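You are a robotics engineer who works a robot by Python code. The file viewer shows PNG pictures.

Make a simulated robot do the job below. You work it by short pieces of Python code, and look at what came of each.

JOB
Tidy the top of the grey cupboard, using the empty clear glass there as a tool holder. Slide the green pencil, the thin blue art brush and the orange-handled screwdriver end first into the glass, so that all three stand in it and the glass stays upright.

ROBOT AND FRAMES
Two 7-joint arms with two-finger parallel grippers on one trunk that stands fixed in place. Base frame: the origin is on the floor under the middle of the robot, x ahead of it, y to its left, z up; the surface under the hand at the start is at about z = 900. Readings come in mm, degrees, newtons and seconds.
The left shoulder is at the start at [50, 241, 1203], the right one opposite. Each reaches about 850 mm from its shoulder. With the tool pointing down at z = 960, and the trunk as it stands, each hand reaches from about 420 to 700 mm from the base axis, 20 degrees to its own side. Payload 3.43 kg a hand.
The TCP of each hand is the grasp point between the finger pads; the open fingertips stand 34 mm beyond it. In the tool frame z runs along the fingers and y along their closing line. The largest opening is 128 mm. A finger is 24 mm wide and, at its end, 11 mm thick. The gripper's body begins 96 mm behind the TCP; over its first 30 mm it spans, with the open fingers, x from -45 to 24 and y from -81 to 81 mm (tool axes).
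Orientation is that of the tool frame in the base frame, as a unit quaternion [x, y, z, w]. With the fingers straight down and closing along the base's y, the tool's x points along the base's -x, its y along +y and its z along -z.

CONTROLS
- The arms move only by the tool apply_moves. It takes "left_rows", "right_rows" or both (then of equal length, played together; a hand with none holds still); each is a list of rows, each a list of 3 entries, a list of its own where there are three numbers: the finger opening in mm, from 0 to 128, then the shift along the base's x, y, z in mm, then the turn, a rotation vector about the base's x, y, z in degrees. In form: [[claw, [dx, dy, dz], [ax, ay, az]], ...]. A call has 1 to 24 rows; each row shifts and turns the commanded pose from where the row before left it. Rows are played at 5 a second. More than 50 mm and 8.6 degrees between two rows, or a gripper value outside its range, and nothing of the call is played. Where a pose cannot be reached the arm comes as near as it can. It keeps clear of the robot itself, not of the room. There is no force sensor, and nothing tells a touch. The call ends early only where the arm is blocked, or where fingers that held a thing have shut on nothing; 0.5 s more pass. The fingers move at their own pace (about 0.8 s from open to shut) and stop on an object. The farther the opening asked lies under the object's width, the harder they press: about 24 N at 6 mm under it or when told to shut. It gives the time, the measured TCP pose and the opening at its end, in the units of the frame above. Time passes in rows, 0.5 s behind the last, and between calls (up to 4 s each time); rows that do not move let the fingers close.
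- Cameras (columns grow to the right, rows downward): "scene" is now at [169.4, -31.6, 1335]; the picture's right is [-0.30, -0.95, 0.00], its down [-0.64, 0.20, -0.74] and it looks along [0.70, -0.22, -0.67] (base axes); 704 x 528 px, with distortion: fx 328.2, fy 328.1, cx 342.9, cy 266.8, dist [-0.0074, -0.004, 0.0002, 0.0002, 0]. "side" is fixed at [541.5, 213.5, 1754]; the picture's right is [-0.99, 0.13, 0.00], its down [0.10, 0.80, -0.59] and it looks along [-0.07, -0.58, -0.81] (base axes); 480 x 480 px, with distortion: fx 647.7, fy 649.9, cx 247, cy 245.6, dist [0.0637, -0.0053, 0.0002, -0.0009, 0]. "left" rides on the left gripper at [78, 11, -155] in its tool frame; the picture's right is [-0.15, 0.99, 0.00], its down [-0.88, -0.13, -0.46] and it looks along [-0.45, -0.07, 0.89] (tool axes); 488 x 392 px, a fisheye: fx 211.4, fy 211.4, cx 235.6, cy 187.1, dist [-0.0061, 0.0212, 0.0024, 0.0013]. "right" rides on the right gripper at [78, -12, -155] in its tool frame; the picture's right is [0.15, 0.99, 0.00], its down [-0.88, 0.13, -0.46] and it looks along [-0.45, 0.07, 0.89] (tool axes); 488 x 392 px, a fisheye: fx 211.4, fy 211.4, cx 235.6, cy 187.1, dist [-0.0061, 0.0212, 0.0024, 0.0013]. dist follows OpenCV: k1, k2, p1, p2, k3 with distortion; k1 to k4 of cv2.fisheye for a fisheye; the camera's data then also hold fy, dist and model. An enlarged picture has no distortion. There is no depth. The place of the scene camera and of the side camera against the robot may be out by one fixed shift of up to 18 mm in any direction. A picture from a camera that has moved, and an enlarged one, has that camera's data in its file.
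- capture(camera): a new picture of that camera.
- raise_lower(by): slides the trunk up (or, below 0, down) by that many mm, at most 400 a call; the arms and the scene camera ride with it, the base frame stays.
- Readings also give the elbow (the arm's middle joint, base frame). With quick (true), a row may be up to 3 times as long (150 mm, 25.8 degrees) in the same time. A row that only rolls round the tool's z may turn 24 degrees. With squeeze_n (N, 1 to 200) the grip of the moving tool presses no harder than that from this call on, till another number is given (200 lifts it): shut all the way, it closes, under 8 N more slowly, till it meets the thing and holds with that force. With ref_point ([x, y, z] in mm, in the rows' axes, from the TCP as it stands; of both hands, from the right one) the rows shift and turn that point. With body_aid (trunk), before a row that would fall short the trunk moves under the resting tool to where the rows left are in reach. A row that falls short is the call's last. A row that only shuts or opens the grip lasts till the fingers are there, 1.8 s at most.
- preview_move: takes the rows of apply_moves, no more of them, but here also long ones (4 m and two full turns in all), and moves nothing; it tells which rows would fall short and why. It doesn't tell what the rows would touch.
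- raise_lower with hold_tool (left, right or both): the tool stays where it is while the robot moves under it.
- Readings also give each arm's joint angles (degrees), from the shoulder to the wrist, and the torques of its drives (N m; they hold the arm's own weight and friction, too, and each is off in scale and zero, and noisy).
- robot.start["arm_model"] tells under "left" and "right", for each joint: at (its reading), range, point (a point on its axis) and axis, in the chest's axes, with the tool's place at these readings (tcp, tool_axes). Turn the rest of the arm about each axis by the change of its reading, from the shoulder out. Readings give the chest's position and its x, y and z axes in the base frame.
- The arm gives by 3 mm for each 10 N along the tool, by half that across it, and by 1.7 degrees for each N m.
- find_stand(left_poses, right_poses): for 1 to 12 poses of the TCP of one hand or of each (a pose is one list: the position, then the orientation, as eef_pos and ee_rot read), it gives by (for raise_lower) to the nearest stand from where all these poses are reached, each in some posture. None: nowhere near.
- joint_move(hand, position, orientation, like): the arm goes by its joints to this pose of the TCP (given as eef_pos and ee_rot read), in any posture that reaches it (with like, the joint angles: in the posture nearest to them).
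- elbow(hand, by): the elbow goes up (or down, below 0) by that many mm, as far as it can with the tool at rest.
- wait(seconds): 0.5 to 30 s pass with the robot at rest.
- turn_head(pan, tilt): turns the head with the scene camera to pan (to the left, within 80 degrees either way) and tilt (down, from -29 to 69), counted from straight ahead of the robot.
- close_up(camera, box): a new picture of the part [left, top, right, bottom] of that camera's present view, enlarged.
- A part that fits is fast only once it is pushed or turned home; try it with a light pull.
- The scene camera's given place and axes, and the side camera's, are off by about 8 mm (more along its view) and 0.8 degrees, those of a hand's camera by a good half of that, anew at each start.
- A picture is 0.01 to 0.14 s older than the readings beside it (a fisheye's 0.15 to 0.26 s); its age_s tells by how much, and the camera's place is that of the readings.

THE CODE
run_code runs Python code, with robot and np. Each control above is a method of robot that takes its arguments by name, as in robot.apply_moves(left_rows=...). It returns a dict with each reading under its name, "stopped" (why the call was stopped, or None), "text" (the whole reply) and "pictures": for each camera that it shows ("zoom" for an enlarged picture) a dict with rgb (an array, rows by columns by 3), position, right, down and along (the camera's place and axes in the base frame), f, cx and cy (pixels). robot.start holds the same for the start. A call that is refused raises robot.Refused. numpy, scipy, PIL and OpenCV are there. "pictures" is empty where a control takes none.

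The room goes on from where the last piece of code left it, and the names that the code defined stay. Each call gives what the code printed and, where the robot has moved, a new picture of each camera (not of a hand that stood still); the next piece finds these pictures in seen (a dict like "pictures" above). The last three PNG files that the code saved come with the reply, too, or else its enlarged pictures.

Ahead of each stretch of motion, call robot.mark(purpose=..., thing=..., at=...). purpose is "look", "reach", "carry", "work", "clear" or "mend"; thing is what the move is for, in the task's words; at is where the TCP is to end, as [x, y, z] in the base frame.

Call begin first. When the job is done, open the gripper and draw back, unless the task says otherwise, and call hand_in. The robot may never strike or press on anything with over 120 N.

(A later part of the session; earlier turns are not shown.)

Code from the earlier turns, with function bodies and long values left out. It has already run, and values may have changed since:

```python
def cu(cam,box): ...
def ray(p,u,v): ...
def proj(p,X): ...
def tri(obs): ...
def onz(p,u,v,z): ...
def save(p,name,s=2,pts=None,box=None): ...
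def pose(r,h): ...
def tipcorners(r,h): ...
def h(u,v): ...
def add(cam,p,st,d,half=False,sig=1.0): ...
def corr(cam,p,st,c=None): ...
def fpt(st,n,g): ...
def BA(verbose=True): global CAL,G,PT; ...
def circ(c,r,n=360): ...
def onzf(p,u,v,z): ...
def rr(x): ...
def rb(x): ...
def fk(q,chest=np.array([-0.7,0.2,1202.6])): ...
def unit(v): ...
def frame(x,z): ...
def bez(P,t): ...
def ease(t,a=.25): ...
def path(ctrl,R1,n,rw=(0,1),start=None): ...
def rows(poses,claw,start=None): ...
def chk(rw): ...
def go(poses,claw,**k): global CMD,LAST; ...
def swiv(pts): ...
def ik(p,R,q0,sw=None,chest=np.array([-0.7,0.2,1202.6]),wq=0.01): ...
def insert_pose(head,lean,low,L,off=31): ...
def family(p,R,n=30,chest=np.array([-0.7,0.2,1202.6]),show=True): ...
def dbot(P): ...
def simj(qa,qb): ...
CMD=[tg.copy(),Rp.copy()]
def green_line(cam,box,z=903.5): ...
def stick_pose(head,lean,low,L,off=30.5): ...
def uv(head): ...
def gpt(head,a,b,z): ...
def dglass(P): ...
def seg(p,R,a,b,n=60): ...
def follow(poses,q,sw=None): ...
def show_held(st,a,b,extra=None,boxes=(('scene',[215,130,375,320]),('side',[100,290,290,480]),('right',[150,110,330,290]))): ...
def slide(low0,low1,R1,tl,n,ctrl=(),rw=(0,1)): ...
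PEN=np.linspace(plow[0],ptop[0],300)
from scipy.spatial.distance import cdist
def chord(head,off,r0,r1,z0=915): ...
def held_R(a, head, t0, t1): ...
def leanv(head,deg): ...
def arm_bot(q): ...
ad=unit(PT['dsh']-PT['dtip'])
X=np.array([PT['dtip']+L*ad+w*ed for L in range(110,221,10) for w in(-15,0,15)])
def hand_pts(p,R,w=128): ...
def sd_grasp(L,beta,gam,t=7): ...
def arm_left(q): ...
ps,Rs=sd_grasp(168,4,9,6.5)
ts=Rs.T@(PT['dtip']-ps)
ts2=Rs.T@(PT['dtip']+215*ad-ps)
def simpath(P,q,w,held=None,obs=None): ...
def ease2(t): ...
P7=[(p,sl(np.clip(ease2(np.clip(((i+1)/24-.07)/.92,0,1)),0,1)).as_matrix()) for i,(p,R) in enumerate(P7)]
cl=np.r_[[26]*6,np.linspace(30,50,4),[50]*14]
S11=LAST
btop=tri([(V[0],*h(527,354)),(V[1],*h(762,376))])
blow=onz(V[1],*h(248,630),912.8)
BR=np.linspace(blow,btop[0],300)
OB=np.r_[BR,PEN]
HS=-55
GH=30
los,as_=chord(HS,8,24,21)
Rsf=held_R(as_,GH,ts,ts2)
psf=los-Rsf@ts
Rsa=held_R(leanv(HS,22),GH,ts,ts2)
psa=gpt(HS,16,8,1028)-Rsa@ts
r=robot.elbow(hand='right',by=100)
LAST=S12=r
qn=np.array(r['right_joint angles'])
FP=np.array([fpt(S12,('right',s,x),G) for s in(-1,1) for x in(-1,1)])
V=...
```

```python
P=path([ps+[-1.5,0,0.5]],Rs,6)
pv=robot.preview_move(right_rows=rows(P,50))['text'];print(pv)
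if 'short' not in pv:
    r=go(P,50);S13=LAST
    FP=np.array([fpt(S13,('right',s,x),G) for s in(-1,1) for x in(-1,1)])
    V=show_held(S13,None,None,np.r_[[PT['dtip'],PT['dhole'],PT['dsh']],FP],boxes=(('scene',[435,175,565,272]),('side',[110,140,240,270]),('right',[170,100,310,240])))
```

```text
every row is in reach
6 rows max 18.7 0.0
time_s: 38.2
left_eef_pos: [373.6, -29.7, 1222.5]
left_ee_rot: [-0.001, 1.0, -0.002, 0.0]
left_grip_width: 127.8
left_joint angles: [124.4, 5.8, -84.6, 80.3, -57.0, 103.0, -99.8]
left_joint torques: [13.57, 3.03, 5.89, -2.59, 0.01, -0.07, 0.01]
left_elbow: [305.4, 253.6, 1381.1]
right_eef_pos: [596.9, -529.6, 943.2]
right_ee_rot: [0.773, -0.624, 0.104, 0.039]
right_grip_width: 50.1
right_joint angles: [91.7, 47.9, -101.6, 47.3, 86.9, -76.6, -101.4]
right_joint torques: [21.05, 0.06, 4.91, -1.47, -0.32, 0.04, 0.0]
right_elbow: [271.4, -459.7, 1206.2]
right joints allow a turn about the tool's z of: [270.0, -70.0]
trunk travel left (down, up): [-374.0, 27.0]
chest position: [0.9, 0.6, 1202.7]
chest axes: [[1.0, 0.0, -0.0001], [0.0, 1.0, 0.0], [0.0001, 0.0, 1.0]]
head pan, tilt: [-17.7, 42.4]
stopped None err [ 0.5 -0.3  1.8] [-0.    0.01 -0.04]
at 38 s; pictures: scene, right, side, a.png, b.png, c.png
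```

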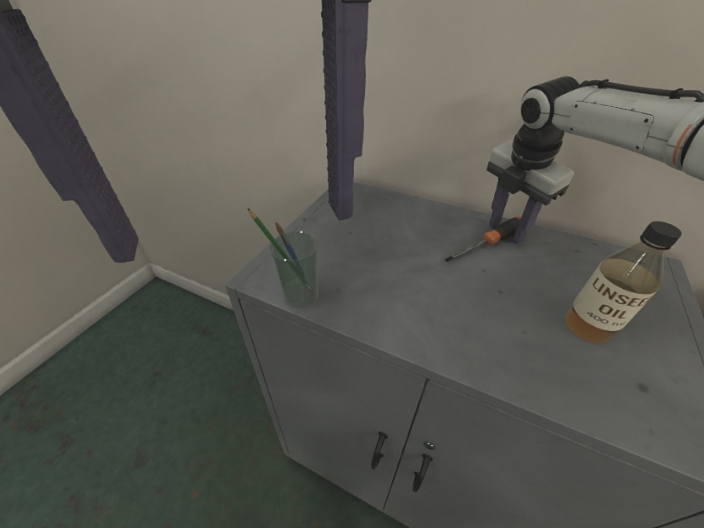

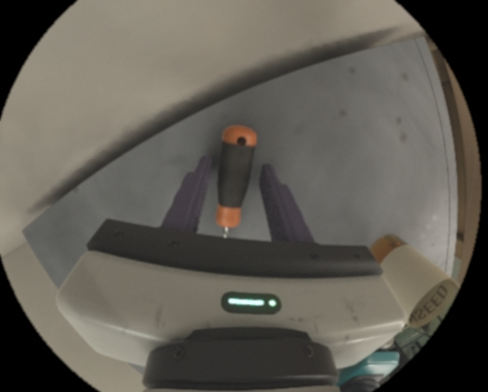

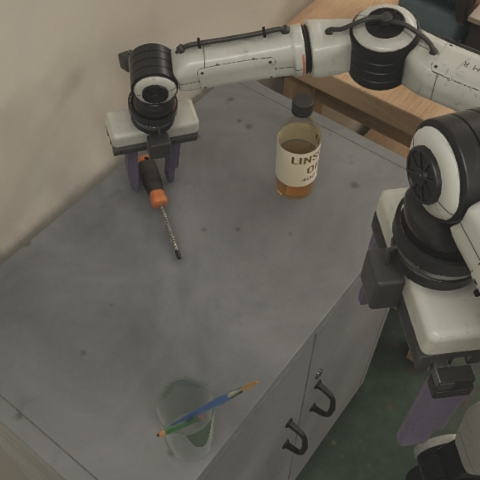

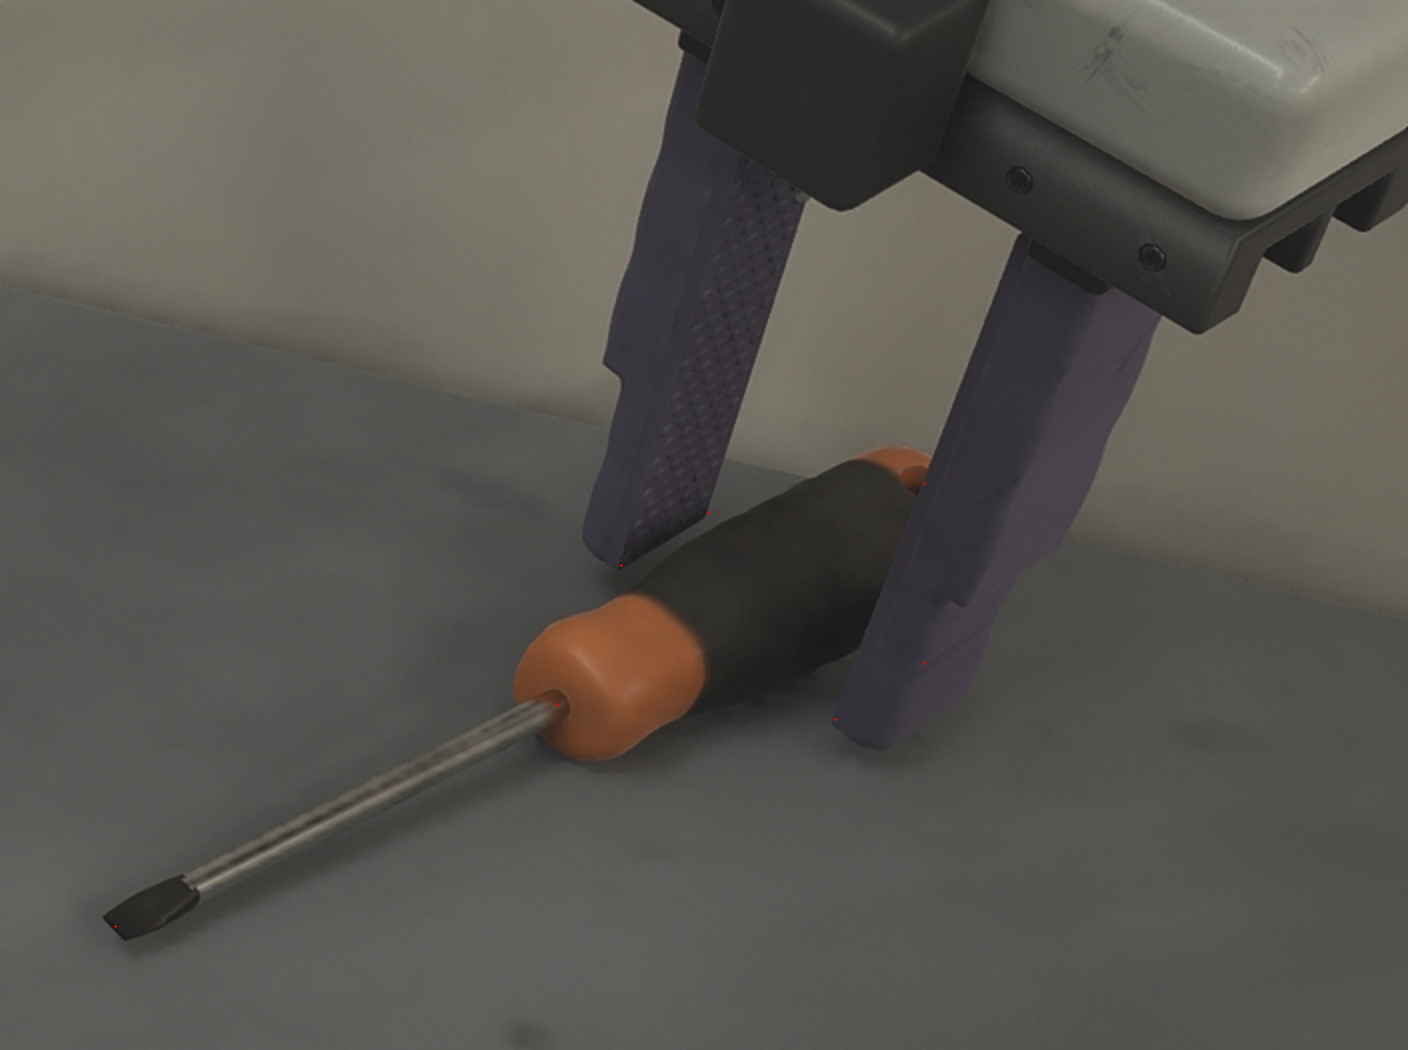

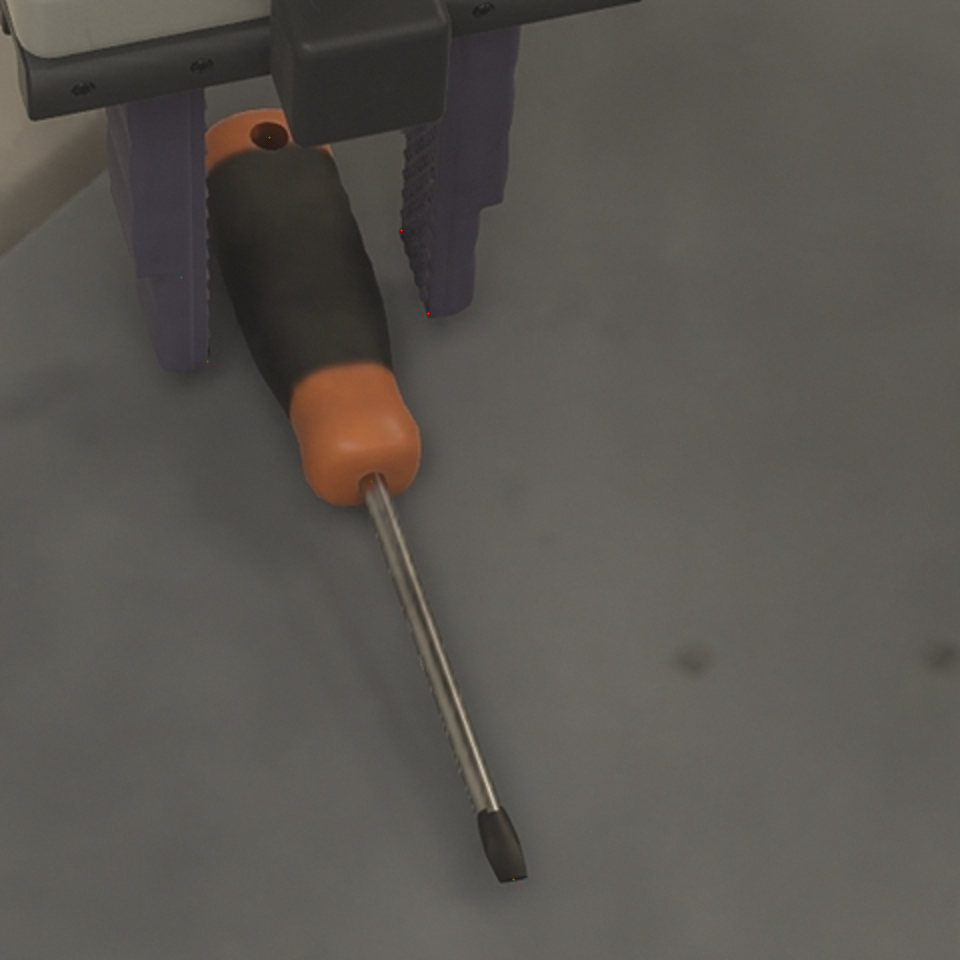

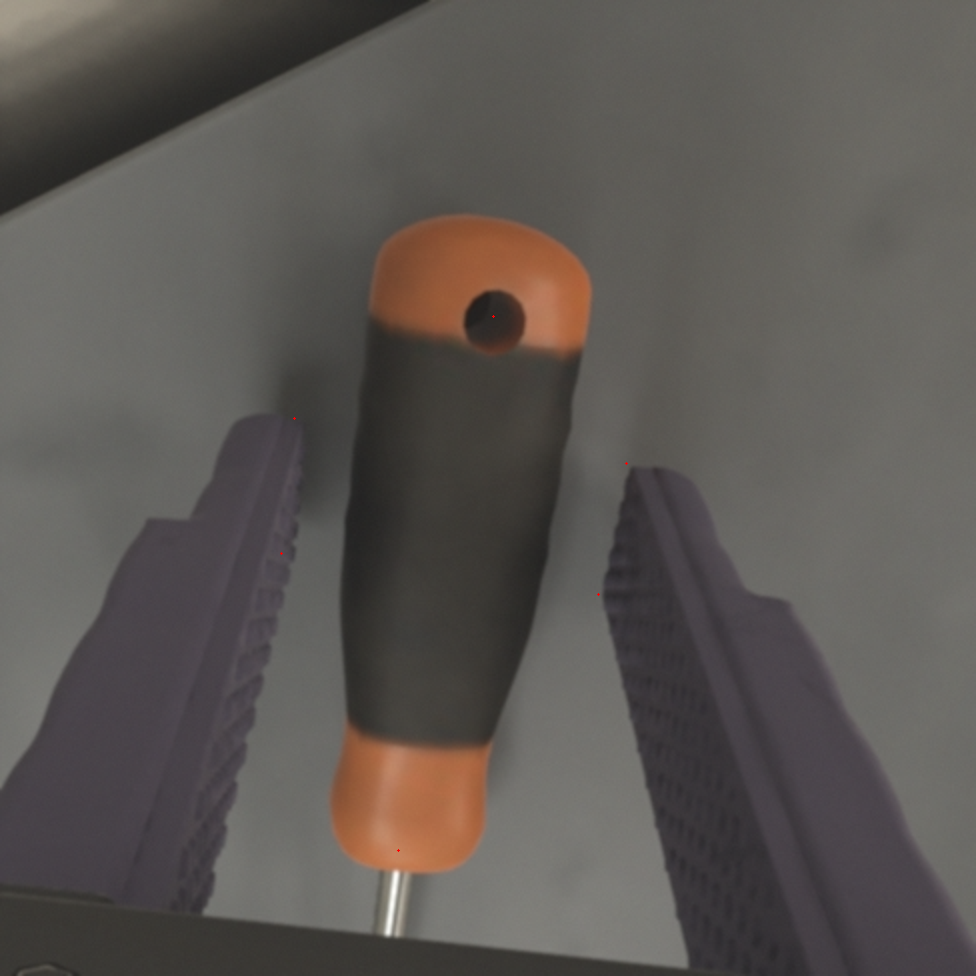

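```python
pp=(CMD[0]+[.7,0,-3],CMD[1])
r=go([pp,pp],[42,0],squeeze_n=35);S14=LAST
p,R=pose(S14,'right');ts=R.T@(PT['dtip']-p);ts2=R.T@(PT['dtip']+212*ad-p);print(ts,ts2)
V=show_held(S14,ts,ts2,np.r_[[PT['dtip'],PT['dhole'],PT['dsh']]],boxes=(('scene',[435,175,565,272]),('side',[110,140,240,270]),('right',[170,100,310,240])))
```

```text
2 rows max 3.1 0.0
time_s: 39.5
left_eef_pos: [373.4, -29.7, 1222.5]
left_ee_rot: [-0.001, 1.0, -0.002, 0.0]
left_grip_width: 127.8
left_joint angles: [124.4, 5.8, -84.6, 80.3, -57.0, 103.0, -99.8]
left_joint torques: [13.68, 3.44, 6.15, -2.35, 0.0, -0.08, 0.09]
left_elbow: [305.4, 253.6, 1381.1]
right_eef_pos: [596.5, -528.1, 939.1]
right_ee_rot: [0.773, -0.624, 0.104, 0.039]
right_grip_width: 32.0
right_joint angles: [91.3, 47.9, -101.6, 47.2, 86.8, -76.3, -101.4]
right_joint torques: [20.5, -0.49, 4.97, -1.48, -0.18, 0.05, -0.05]
right_elbow: [273.5, -459.4, 1201.6]
right joints allow a turn about the tool's z of: [270.0, -70.0]
trunk travel left (down, up): [-374.0, 27.0]
chest position: [0.8, 0.6, 1202.7]
chest axes: [[1.0, 0.0, 0.0], [0.0, 1.0, 0.0], [0.0, 0.0, 1.0]]
head pan, tilt: [-17.7, 42.4]
stopped None err [-0.6  1.2  0.7] [-0.    0.01 -0.04]
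[-164.14218115   -1.14136834   -0.21013319] [45.24404571 -1.2948252  32.97697956]
at 40 s; pictures: scene, right, side, a.png, b.png, c.png
```

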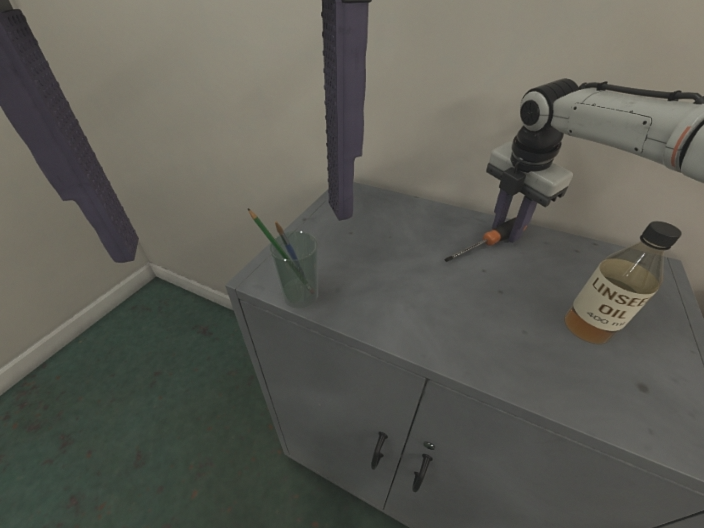

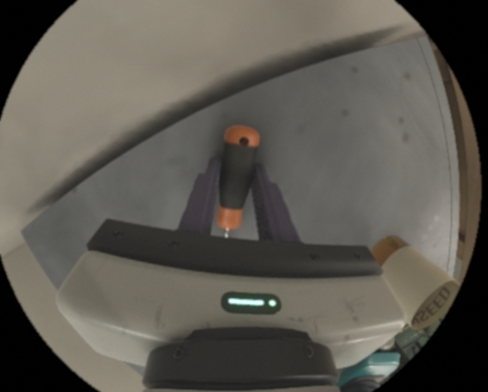

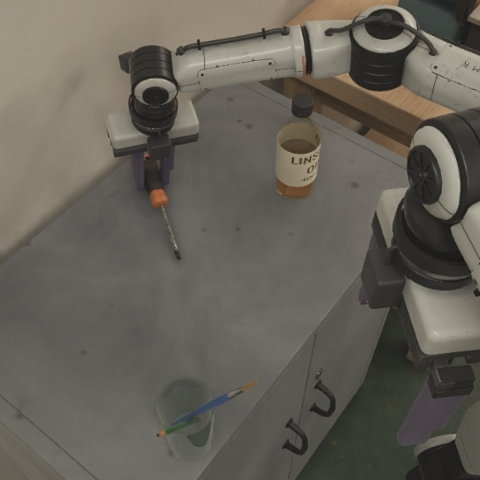

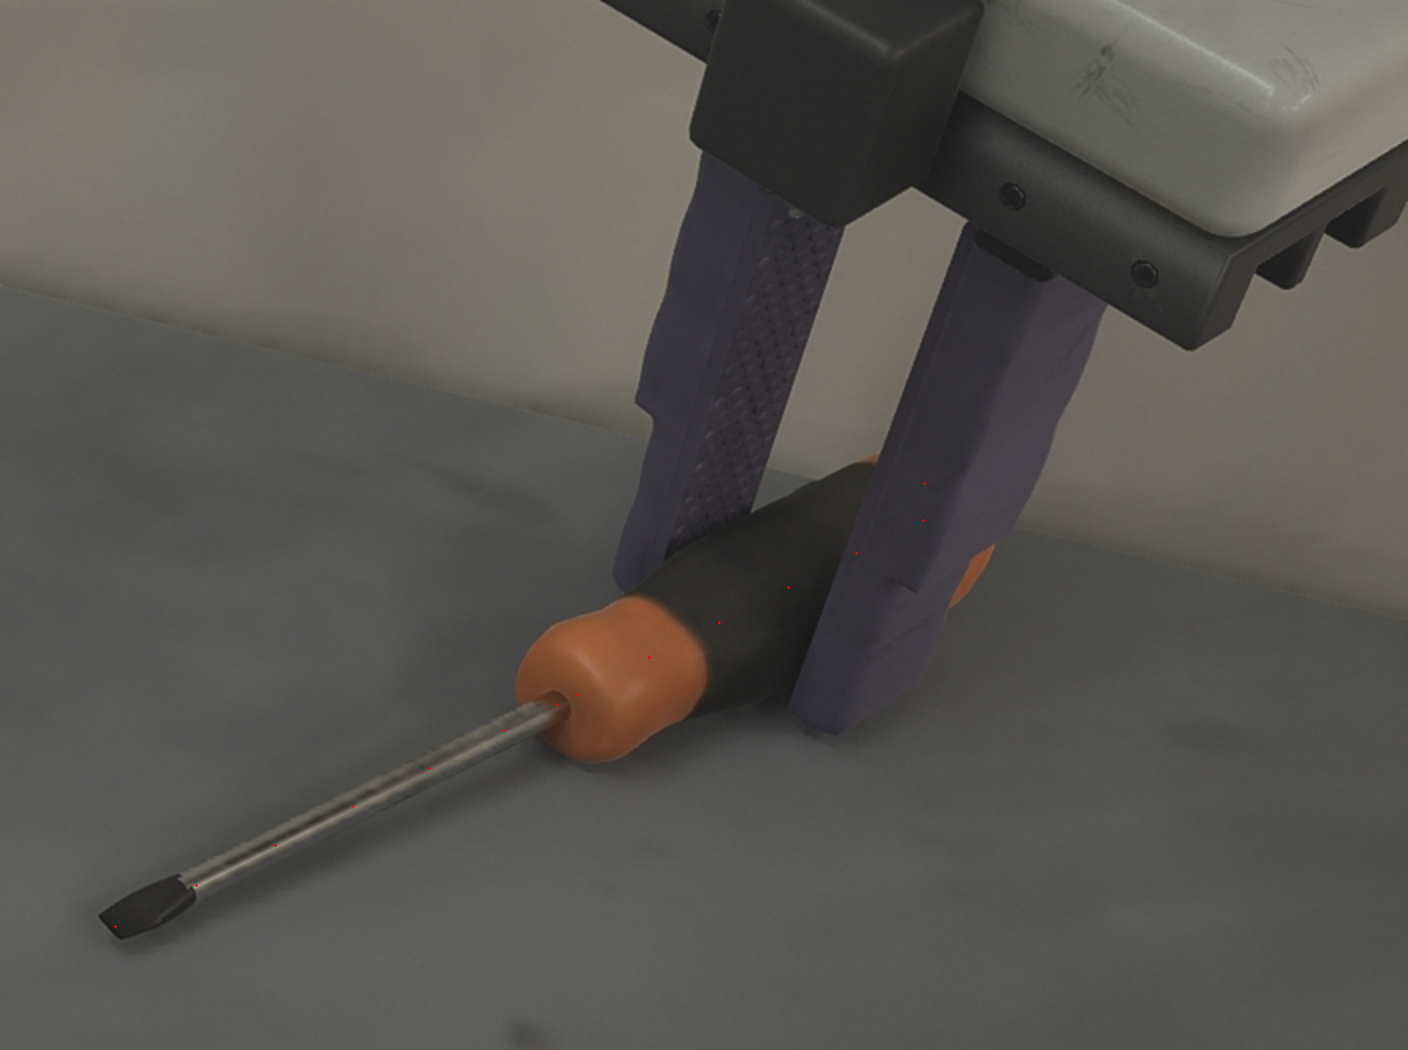

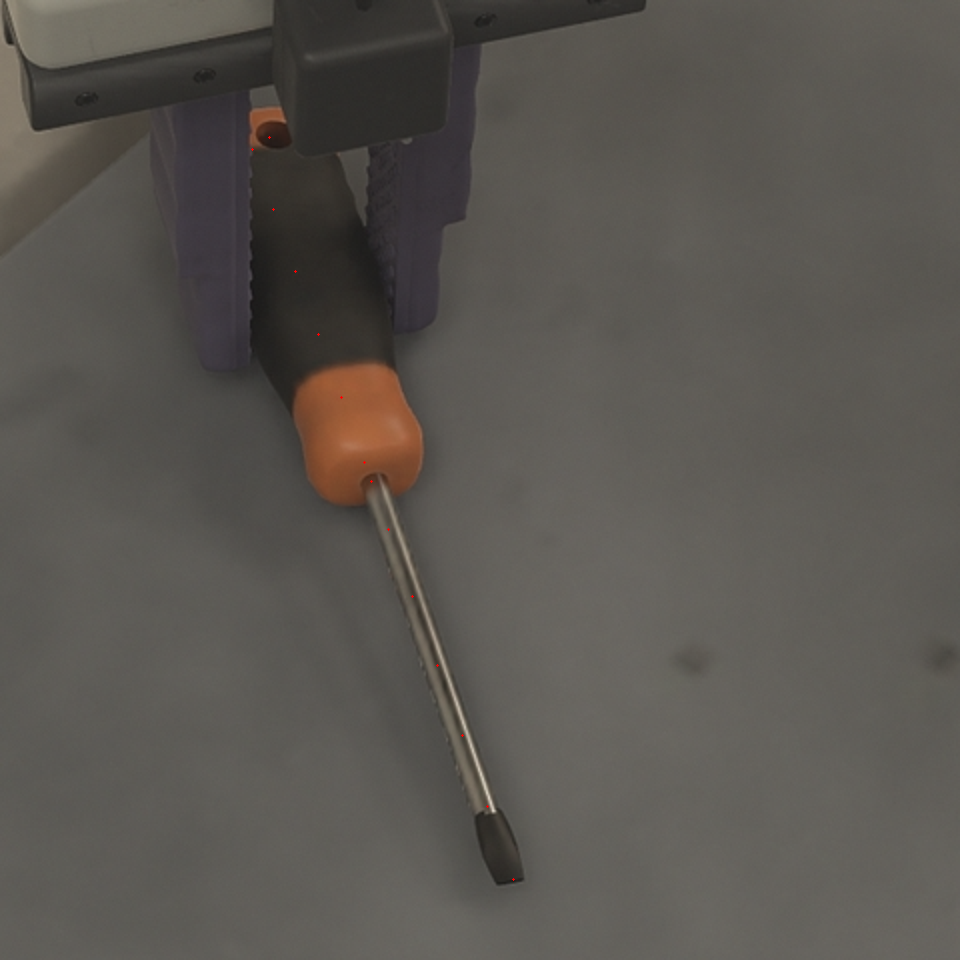

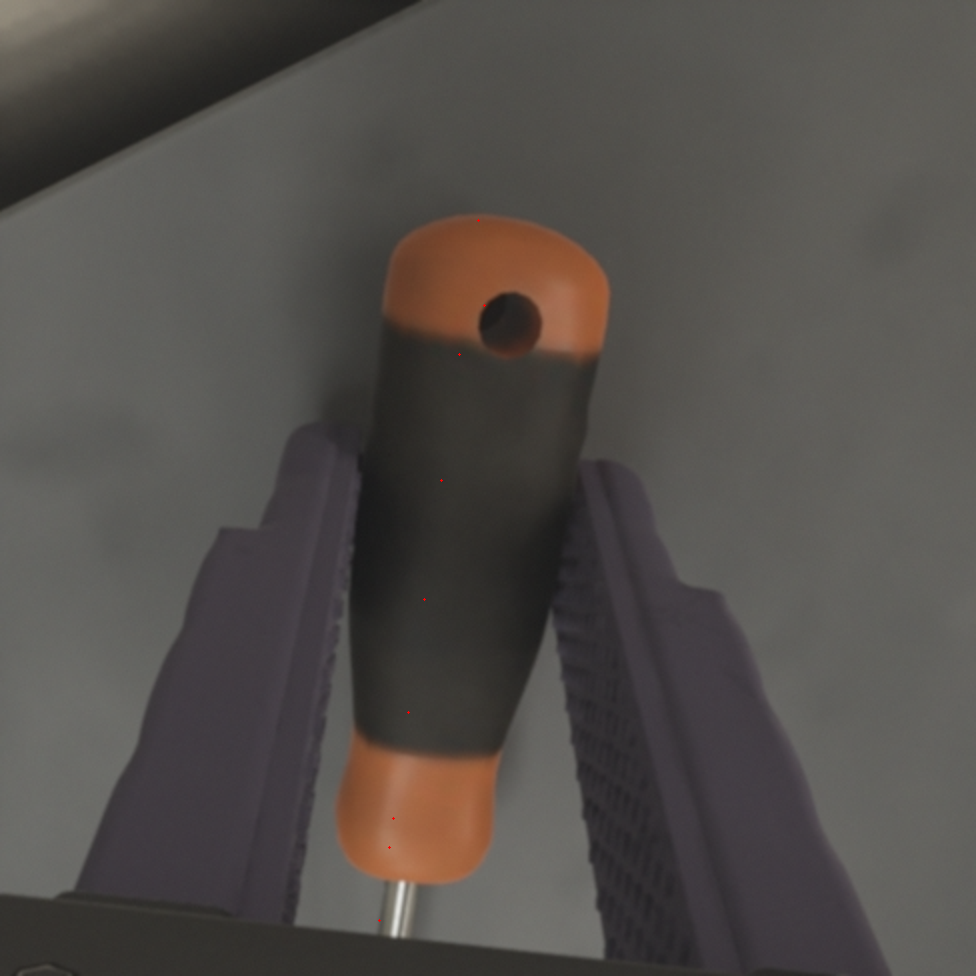

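```python
ts=np.array([-164.5,-1.8,-0.2]);ts2=np.array([45.2,0.4,32.5])
HS=-62;GH=28
los,as_=chord(HS,8.5,23.5,20.5)
Rsf=held_R(as_,GH,ts,ts2);psf=los-Rsf@ts
Rsa=held_R(leanv(HS,21),GH,ts,ts2);psa=gpt(HS,18,9,1030)-Rsa@ts
p0=CMD[0]
P8=path([p0+[-5,20,135],psa+[5,-140,8],psa],Rsa,20,(.12,1));chk(rows(P8,0))
PP=P8+path([psf],Rsf,6,start=P8[-1])
simpath(PP[1::2],np.array(S14['right_joint angles']),33,held=(ts,ts2),obs=OB)
pv=robot.preview_move(right_rows=rows(P8+[(psf,Rsf)],0))['text'];print(pv)
if 'short' not in pv and max(np.linalg.norm(x[2]) for x in rows(P8,0))<8.6 and min(dglass(seg(p,R,ts,ts2)) for p,R in P8)>18:
    robot.mark(purpose='carry',thing='orange-handled screwdriver',at=psf.round(1).tolist())
    r=go(P8,0);S15=LAST
    V=show_held(S15,ts,ts2,OB[::30],boxes=(('scene',[215,130,375,320]),('side',[90,290,280,480]),('left',[150,140,290,280])))
```

```text
20 rows max 33.8 8.0
[ 597. -527.  949.] [  92.   48. -102.   47.   87.  -77. -101.] e0.0 sw100 armbot108 handbot101 glass314 sticks356 wall-3 low912 left312 | tip[ 566. -369.  915.] g248.9 s260.4
[ 596. -517.  981.] [  96.   51. -101.   55.   85.  -79.  -99.] e0.0 sw97 armbot126 handbot96 glass310 sticks352 wall-17 low942 left317 | tip[ 562. -360.  944.] g238.6 s253.0
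[ 595. -488. 1029.] [ 102.   59. -100.   75.   78.  -76.  -93.] e0.0 sw93 armbot148 handbot84 glass296 sticks328 wall-59 low987 left305 | tip[ 549. -339.  978.] g215.9 s238.2
[ 595. -445. 1074.] [105.  66. -98.  93.  69. -70. -88.] e0.0 sw90 armbot162 handbot85 glass271 sticks292 wall-104 low1030 left250 | tip[ 539. -307. 1003.] g184.9 s218.0
[ 595. -392. 1114.] [105.  70. -96. 107.  59. -64. -84.] e0.0 sw89 armbot173 handbot103 glass249 sticks251 wall-142 low1070 left195 | tip[ 536. -269. 1022.] g147.7 s184.4
[ 595. -332. 1146.] [104.  71. -95. 117.  45. -57. -78.] e0.0 sw90 armbot178 handbot131 glass227 sticks202 wall-177 low1106 left150 | tip[ 540. -225. 1034.] g106.5 s143.2
[ 595. -270. 1168.] [ 99.  69. -94. 123.  26. -51. -70.] e0.0 sw91 armbot173 handbot167 glass198 sticks156 wall-218 low1114 left114 | tip[ 550. -178. 1039.] g63.6 s99.2
[ 594. -211. 1180.] [ 91.  66. -93. 125.   3. -45. -62.] e0.0 sw91 armbot155 handbot201 glass177 sticks113 wall-259 low1108 left79 | tip[ 565. -134. 1038.] g30.1 s61.7
[ 593. -176. 1182.] [ 82.  63. -90. 122. -20. -38. -54.] e0.0 sw90 armbot134 handbot224 glass152 sticks85 wall-287 low1098 left71 | tip[ 582. -109. 1032.] g25.5 s51.2
[ 593. -164. 1182.] [ 79.  62. -88. 121. -29. -36. -50.] e0.0 sw90 armbot127 handbot233 glass143 sticks76 wall-290 low1090 left74 | tip[ 588. -101. 1030.] g24.9 s43.1
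[ 588. -156. 1149.] [ 74.  61. -89. 120. -36. -39. -46.] e0.0 sw90 armbot118 handbot225 glass115 sticks57 wall-300 low1058 left71 | tip[582. -91. 998.] g18.2 s21.0
[ 581. -143. 1097.] [ 67.  57. -90. 118. -46. -43. -41.] e0.0 sw90 armbot112 handbot211 glass78 sticks56 wall-314 low1006 left81 | tip[574. -76. 947.] g15.0 s7.7
[ 577. -134. 1064.] [ 62.  55. -91. 116. -52. -45. -38.] e0.0 sw90 armbot111 handbot209 glass46 sticks43 wall-324 low974 left102 | tip[569. -66. 915.] g5.0 s9.2
every row is in reach
20 rows max 33.8 8.0
time_s: 44.0
left_eef_pos: [373.5, -29.7, 1222.5]
left_ee_rot: [-0.001, 1.0, -0.002, 0.0]
left_grip_width: 127.8
left_joint angles: [124.5, 5.8, -84.6, 80.1, -56.9, 103.1, -99.8]
left_joint torques: [13.11, 3.73, 5.9, -2.53, -0.06, -0.09, 0.07]
left_elbow: [304.1, 252.3, 1381.1]
right_eef_pos: [594.1, -163.1, 1182.0]
right_ee_rot: [0.654, 0.024, 0.698, -0.292]
right_grip_width: 32.0
right_joint angles: [83.1, 62.4, -92.7, 121.0, -29.5, -37.0, -47.9]
right_joint torques: [15.75, 0.68, 7.91, -0.29, -0.77, -0.42, -0.02]
right_elbow: [207.3, -507.8, 1183.2]
right joints allow a turn about the tool's z of: [360.0, -160.0]
trunk travel left (down, up): [-374.0, 27.0]
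chest position: [1.4, 0.1, 1202.2]
chest axes: [[1.0, 0.0, -0.0001], [0.0, 1.0, -0.0001], [0.0001, 0.0001, 1.0]]
head pan, tilt: [-17.7, 42.4]
stopped None err [1.1 1.1 0.2] [-0.02 -0.02 -0.  ]
at 44 s; pictures: scene, right, side, a.png, b.png, c.png
```

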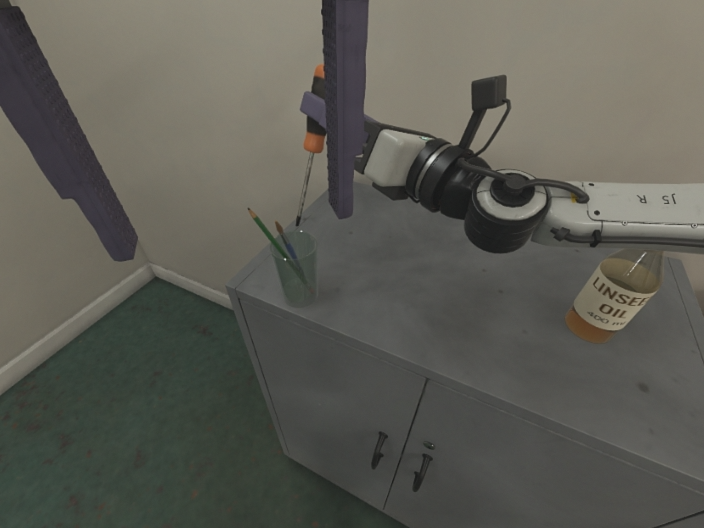

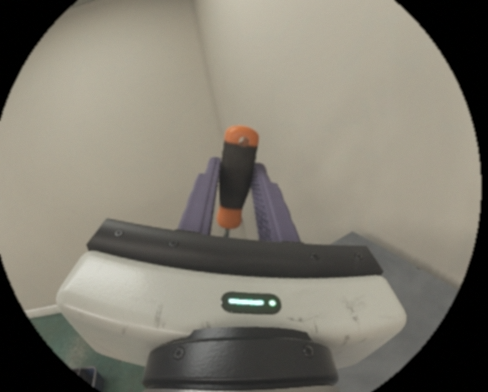

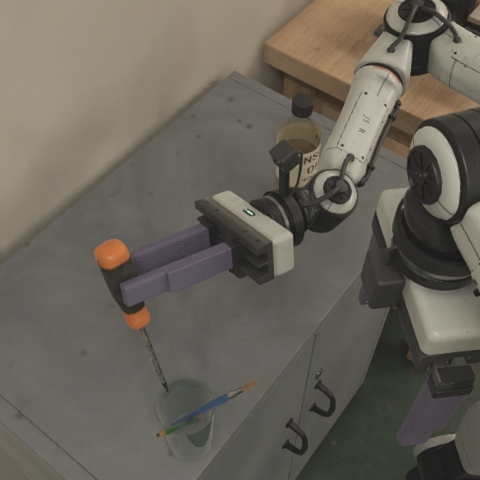

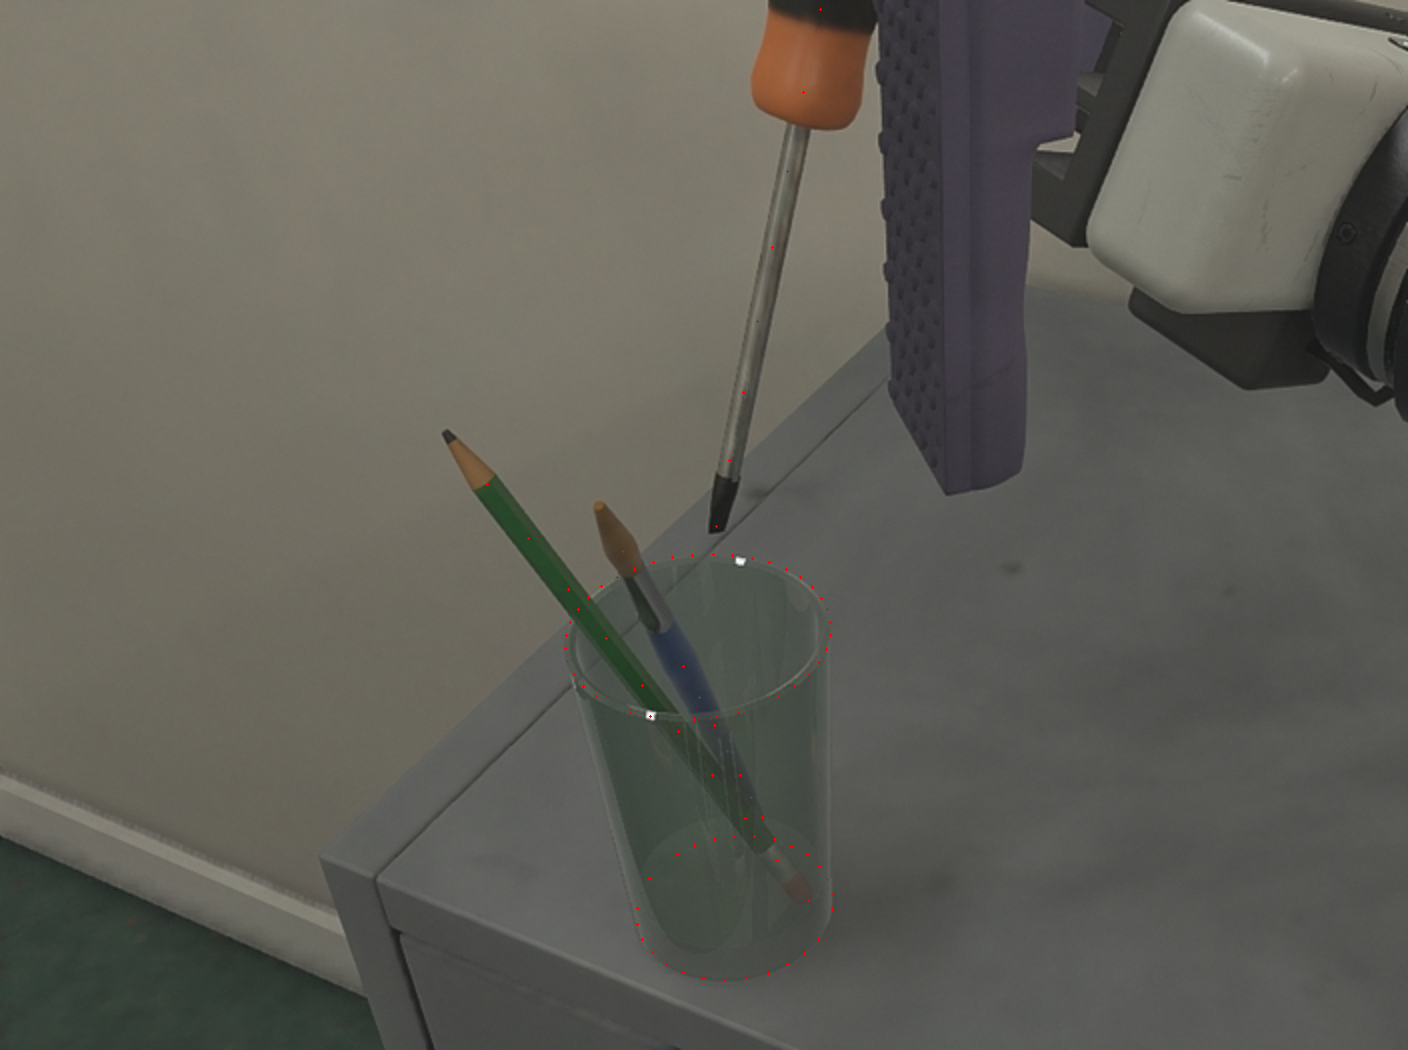

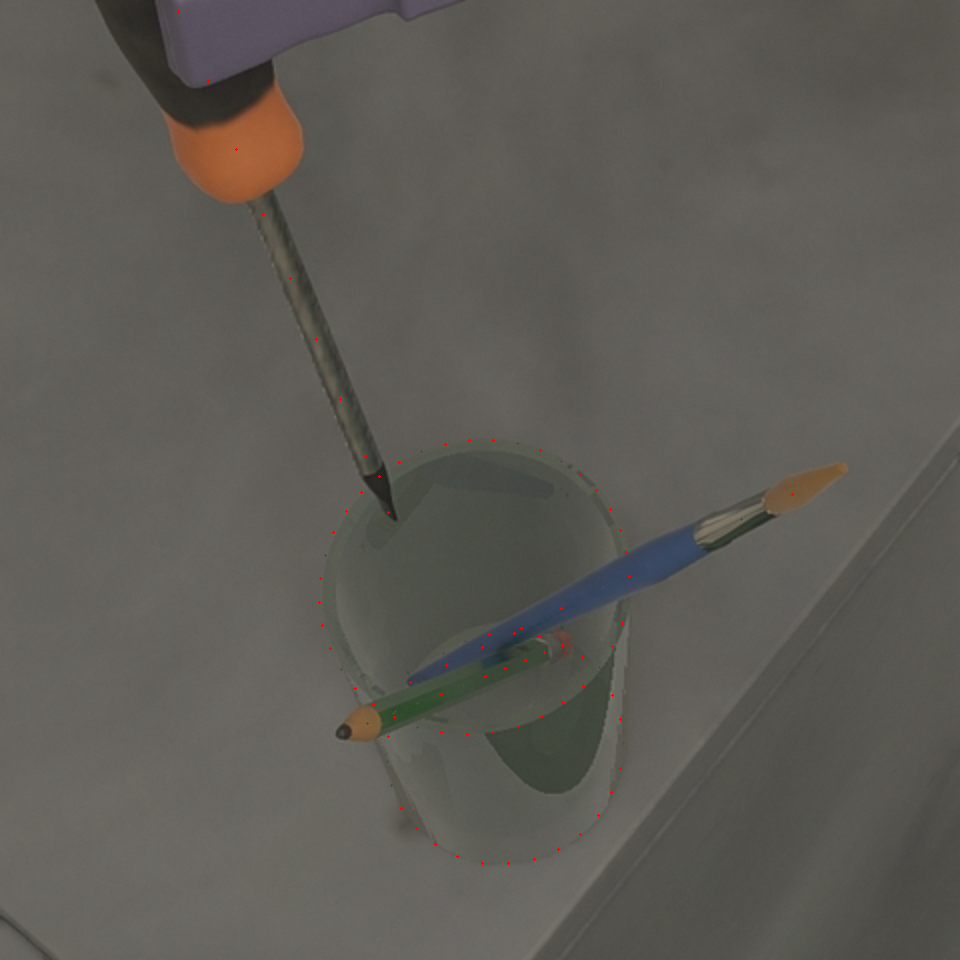

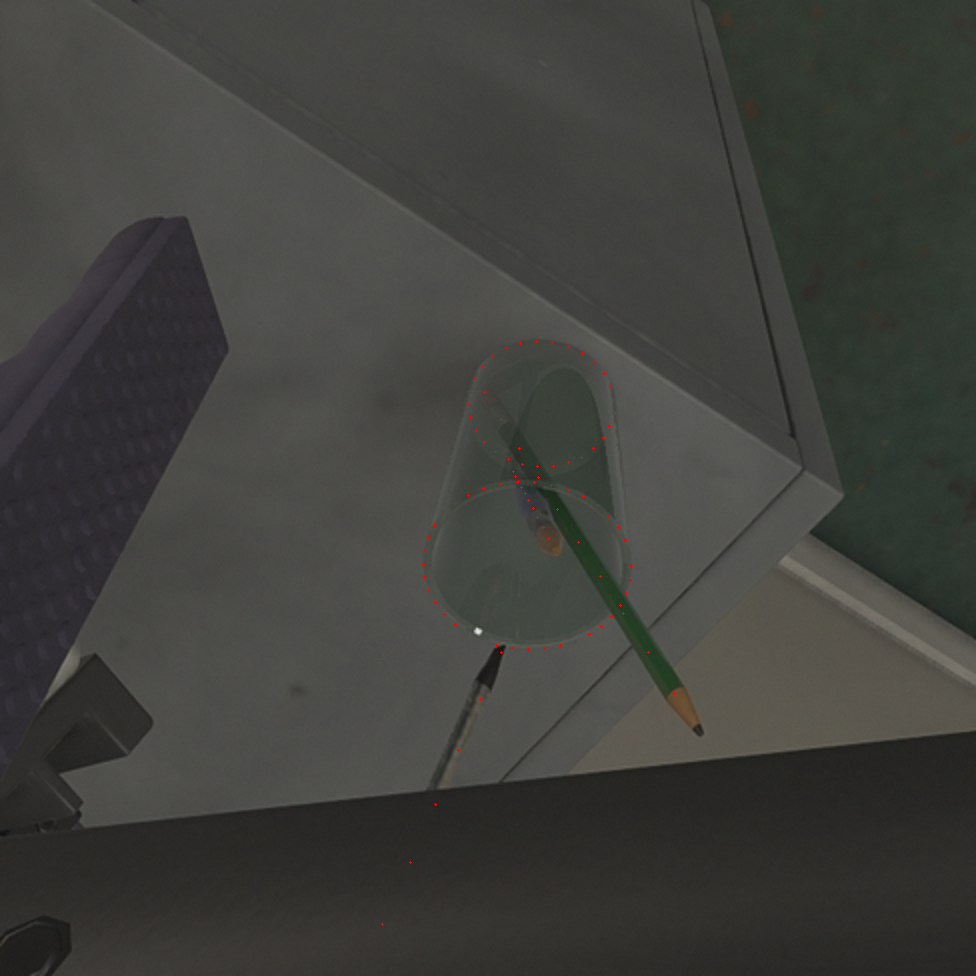

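```python
tp=tri([(V[0],*h(716,533)),(V[1],*h(395,520)),(V[2],*h(502,646))]);p,R=pose(S15,'right');print(tp,R.T@(tp[0]-p),ts)
ts=0.4*ts+0.6*(R.T@(tp[0]-p))
Rsf=held_R(as_,GH,ts,ts2)
P9=slide(CMD[0]+CMD[1]@ts,los+[-.3,-.6,.3],Rsf,ts,11,ctrl=[gpt(HS,1,13,958)])
def handle_pts(p,R):
    a=unit(ts2-ts);e1=unit(np.cross(a,[0,0,1]));e2=np.cross(a,e1);t=np.linspace(0,2*np.pi,48)[:,None]
    return p+np.concatenate([ts+a*L+r*(np.cos(t)*e1+np.sin(t)*e2) for L,r in((110.5,6),(111,10),(113,12.5),(117,14.5),(122,14.5))])@R.T
for p,R in P9:
    sg=seg(p,R,ts,ts2,200);print(round(dglass(sg),1),round(cdist(sg,OB).min(),1),round(dglass(handle_pts(p,R)),1),end=' | ')
pv=robot.preview_move(right_rows=rows(P9,0))['text'];print(pv)
if 'short' not in pv and min(cdist(seg(p,R,ts,ts2,200),OB).min() for p,R in P9)>8 and dglass(handle_pts(*P9[-1]))>1:
    r=go(P9,0);S16=LAST
    V=show_held(S16,ts,ts2,OB[::30],boxes=(('scene',[215,165,415,315]),('side',[110,320,270,480]),('left',[170,170,270,270])))
```

```text
(array([ 587.7,  -99.1, 1028.7]), [0.4, 0.7, 0.3]) [-166.22341021   -2.45438267   -1.2664535 ] [-164.5   -1.8   -0.2]
22.6 40.3 120.7 | 18.2 34.6 111.2 | 16.0 25.7 96.1 | 14.2 17.0 80.0 | 12.8 11.2 64.6 | 11.9 10.9 49.9 | 11.4 11.0 36.1 | 11.4 10.5 22.9 | 9.3 9.8 12.0 | 6.6 9.1 5.9 | 5.6 8.9 4.2 | every row is in reach
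11 rows max 16.2 0.2
time_s: 46.7
left_eef_pos: [373.5, -29.7, 1222.5]
left_ee_rot: [-0.001, 1.0, -0.002, 0.0]
left_grip_width: 127.8
left_joint angles: [124.4, 5.8, -84.6, 80.3, -57.0, 103.0, -99.8]
left_joint torques: [13.52, 3.45, 6.02, -2.31, -0.03, -0.1, 0.08]
left_elbow: [305.2, 252.8, 1381.0]
right_eef_pos: [575.9, -135.6, 1065.2]
right_ee_rot: [0.655, 0.011, 0.692, -0.302]
right_grip_width: 32.0
right_joint angles: [65.4, 55.1, -94.7, 116.0, -52.1, -46.5, -36.7]
right_joint torques: [15.17, 1.78, 7.48, 0.85, -0.88, -0.56, 0.01]
right_elbow: [225.5, -483.5, 1121.8]
right joints allow a turn about the tool's z of: [360.0, -160.0]
trunk travel left (down, up): [-374.0, 27.0]
chest position: [0.2, -0.1, 1203.0]
chest axes: [[1.0, 0.0, -0.0001], [0.0, 1.0, 0.0], [0.0001, 0.0, 1.0]]
head pan, tilt: [-17.7, 42.4]
stopped None err [-0.7 -0.2 -0.4] [-0.25  0.04  0.09]
at 47 s; pictures: scene, right, side, a.png, b.png, c.png
```

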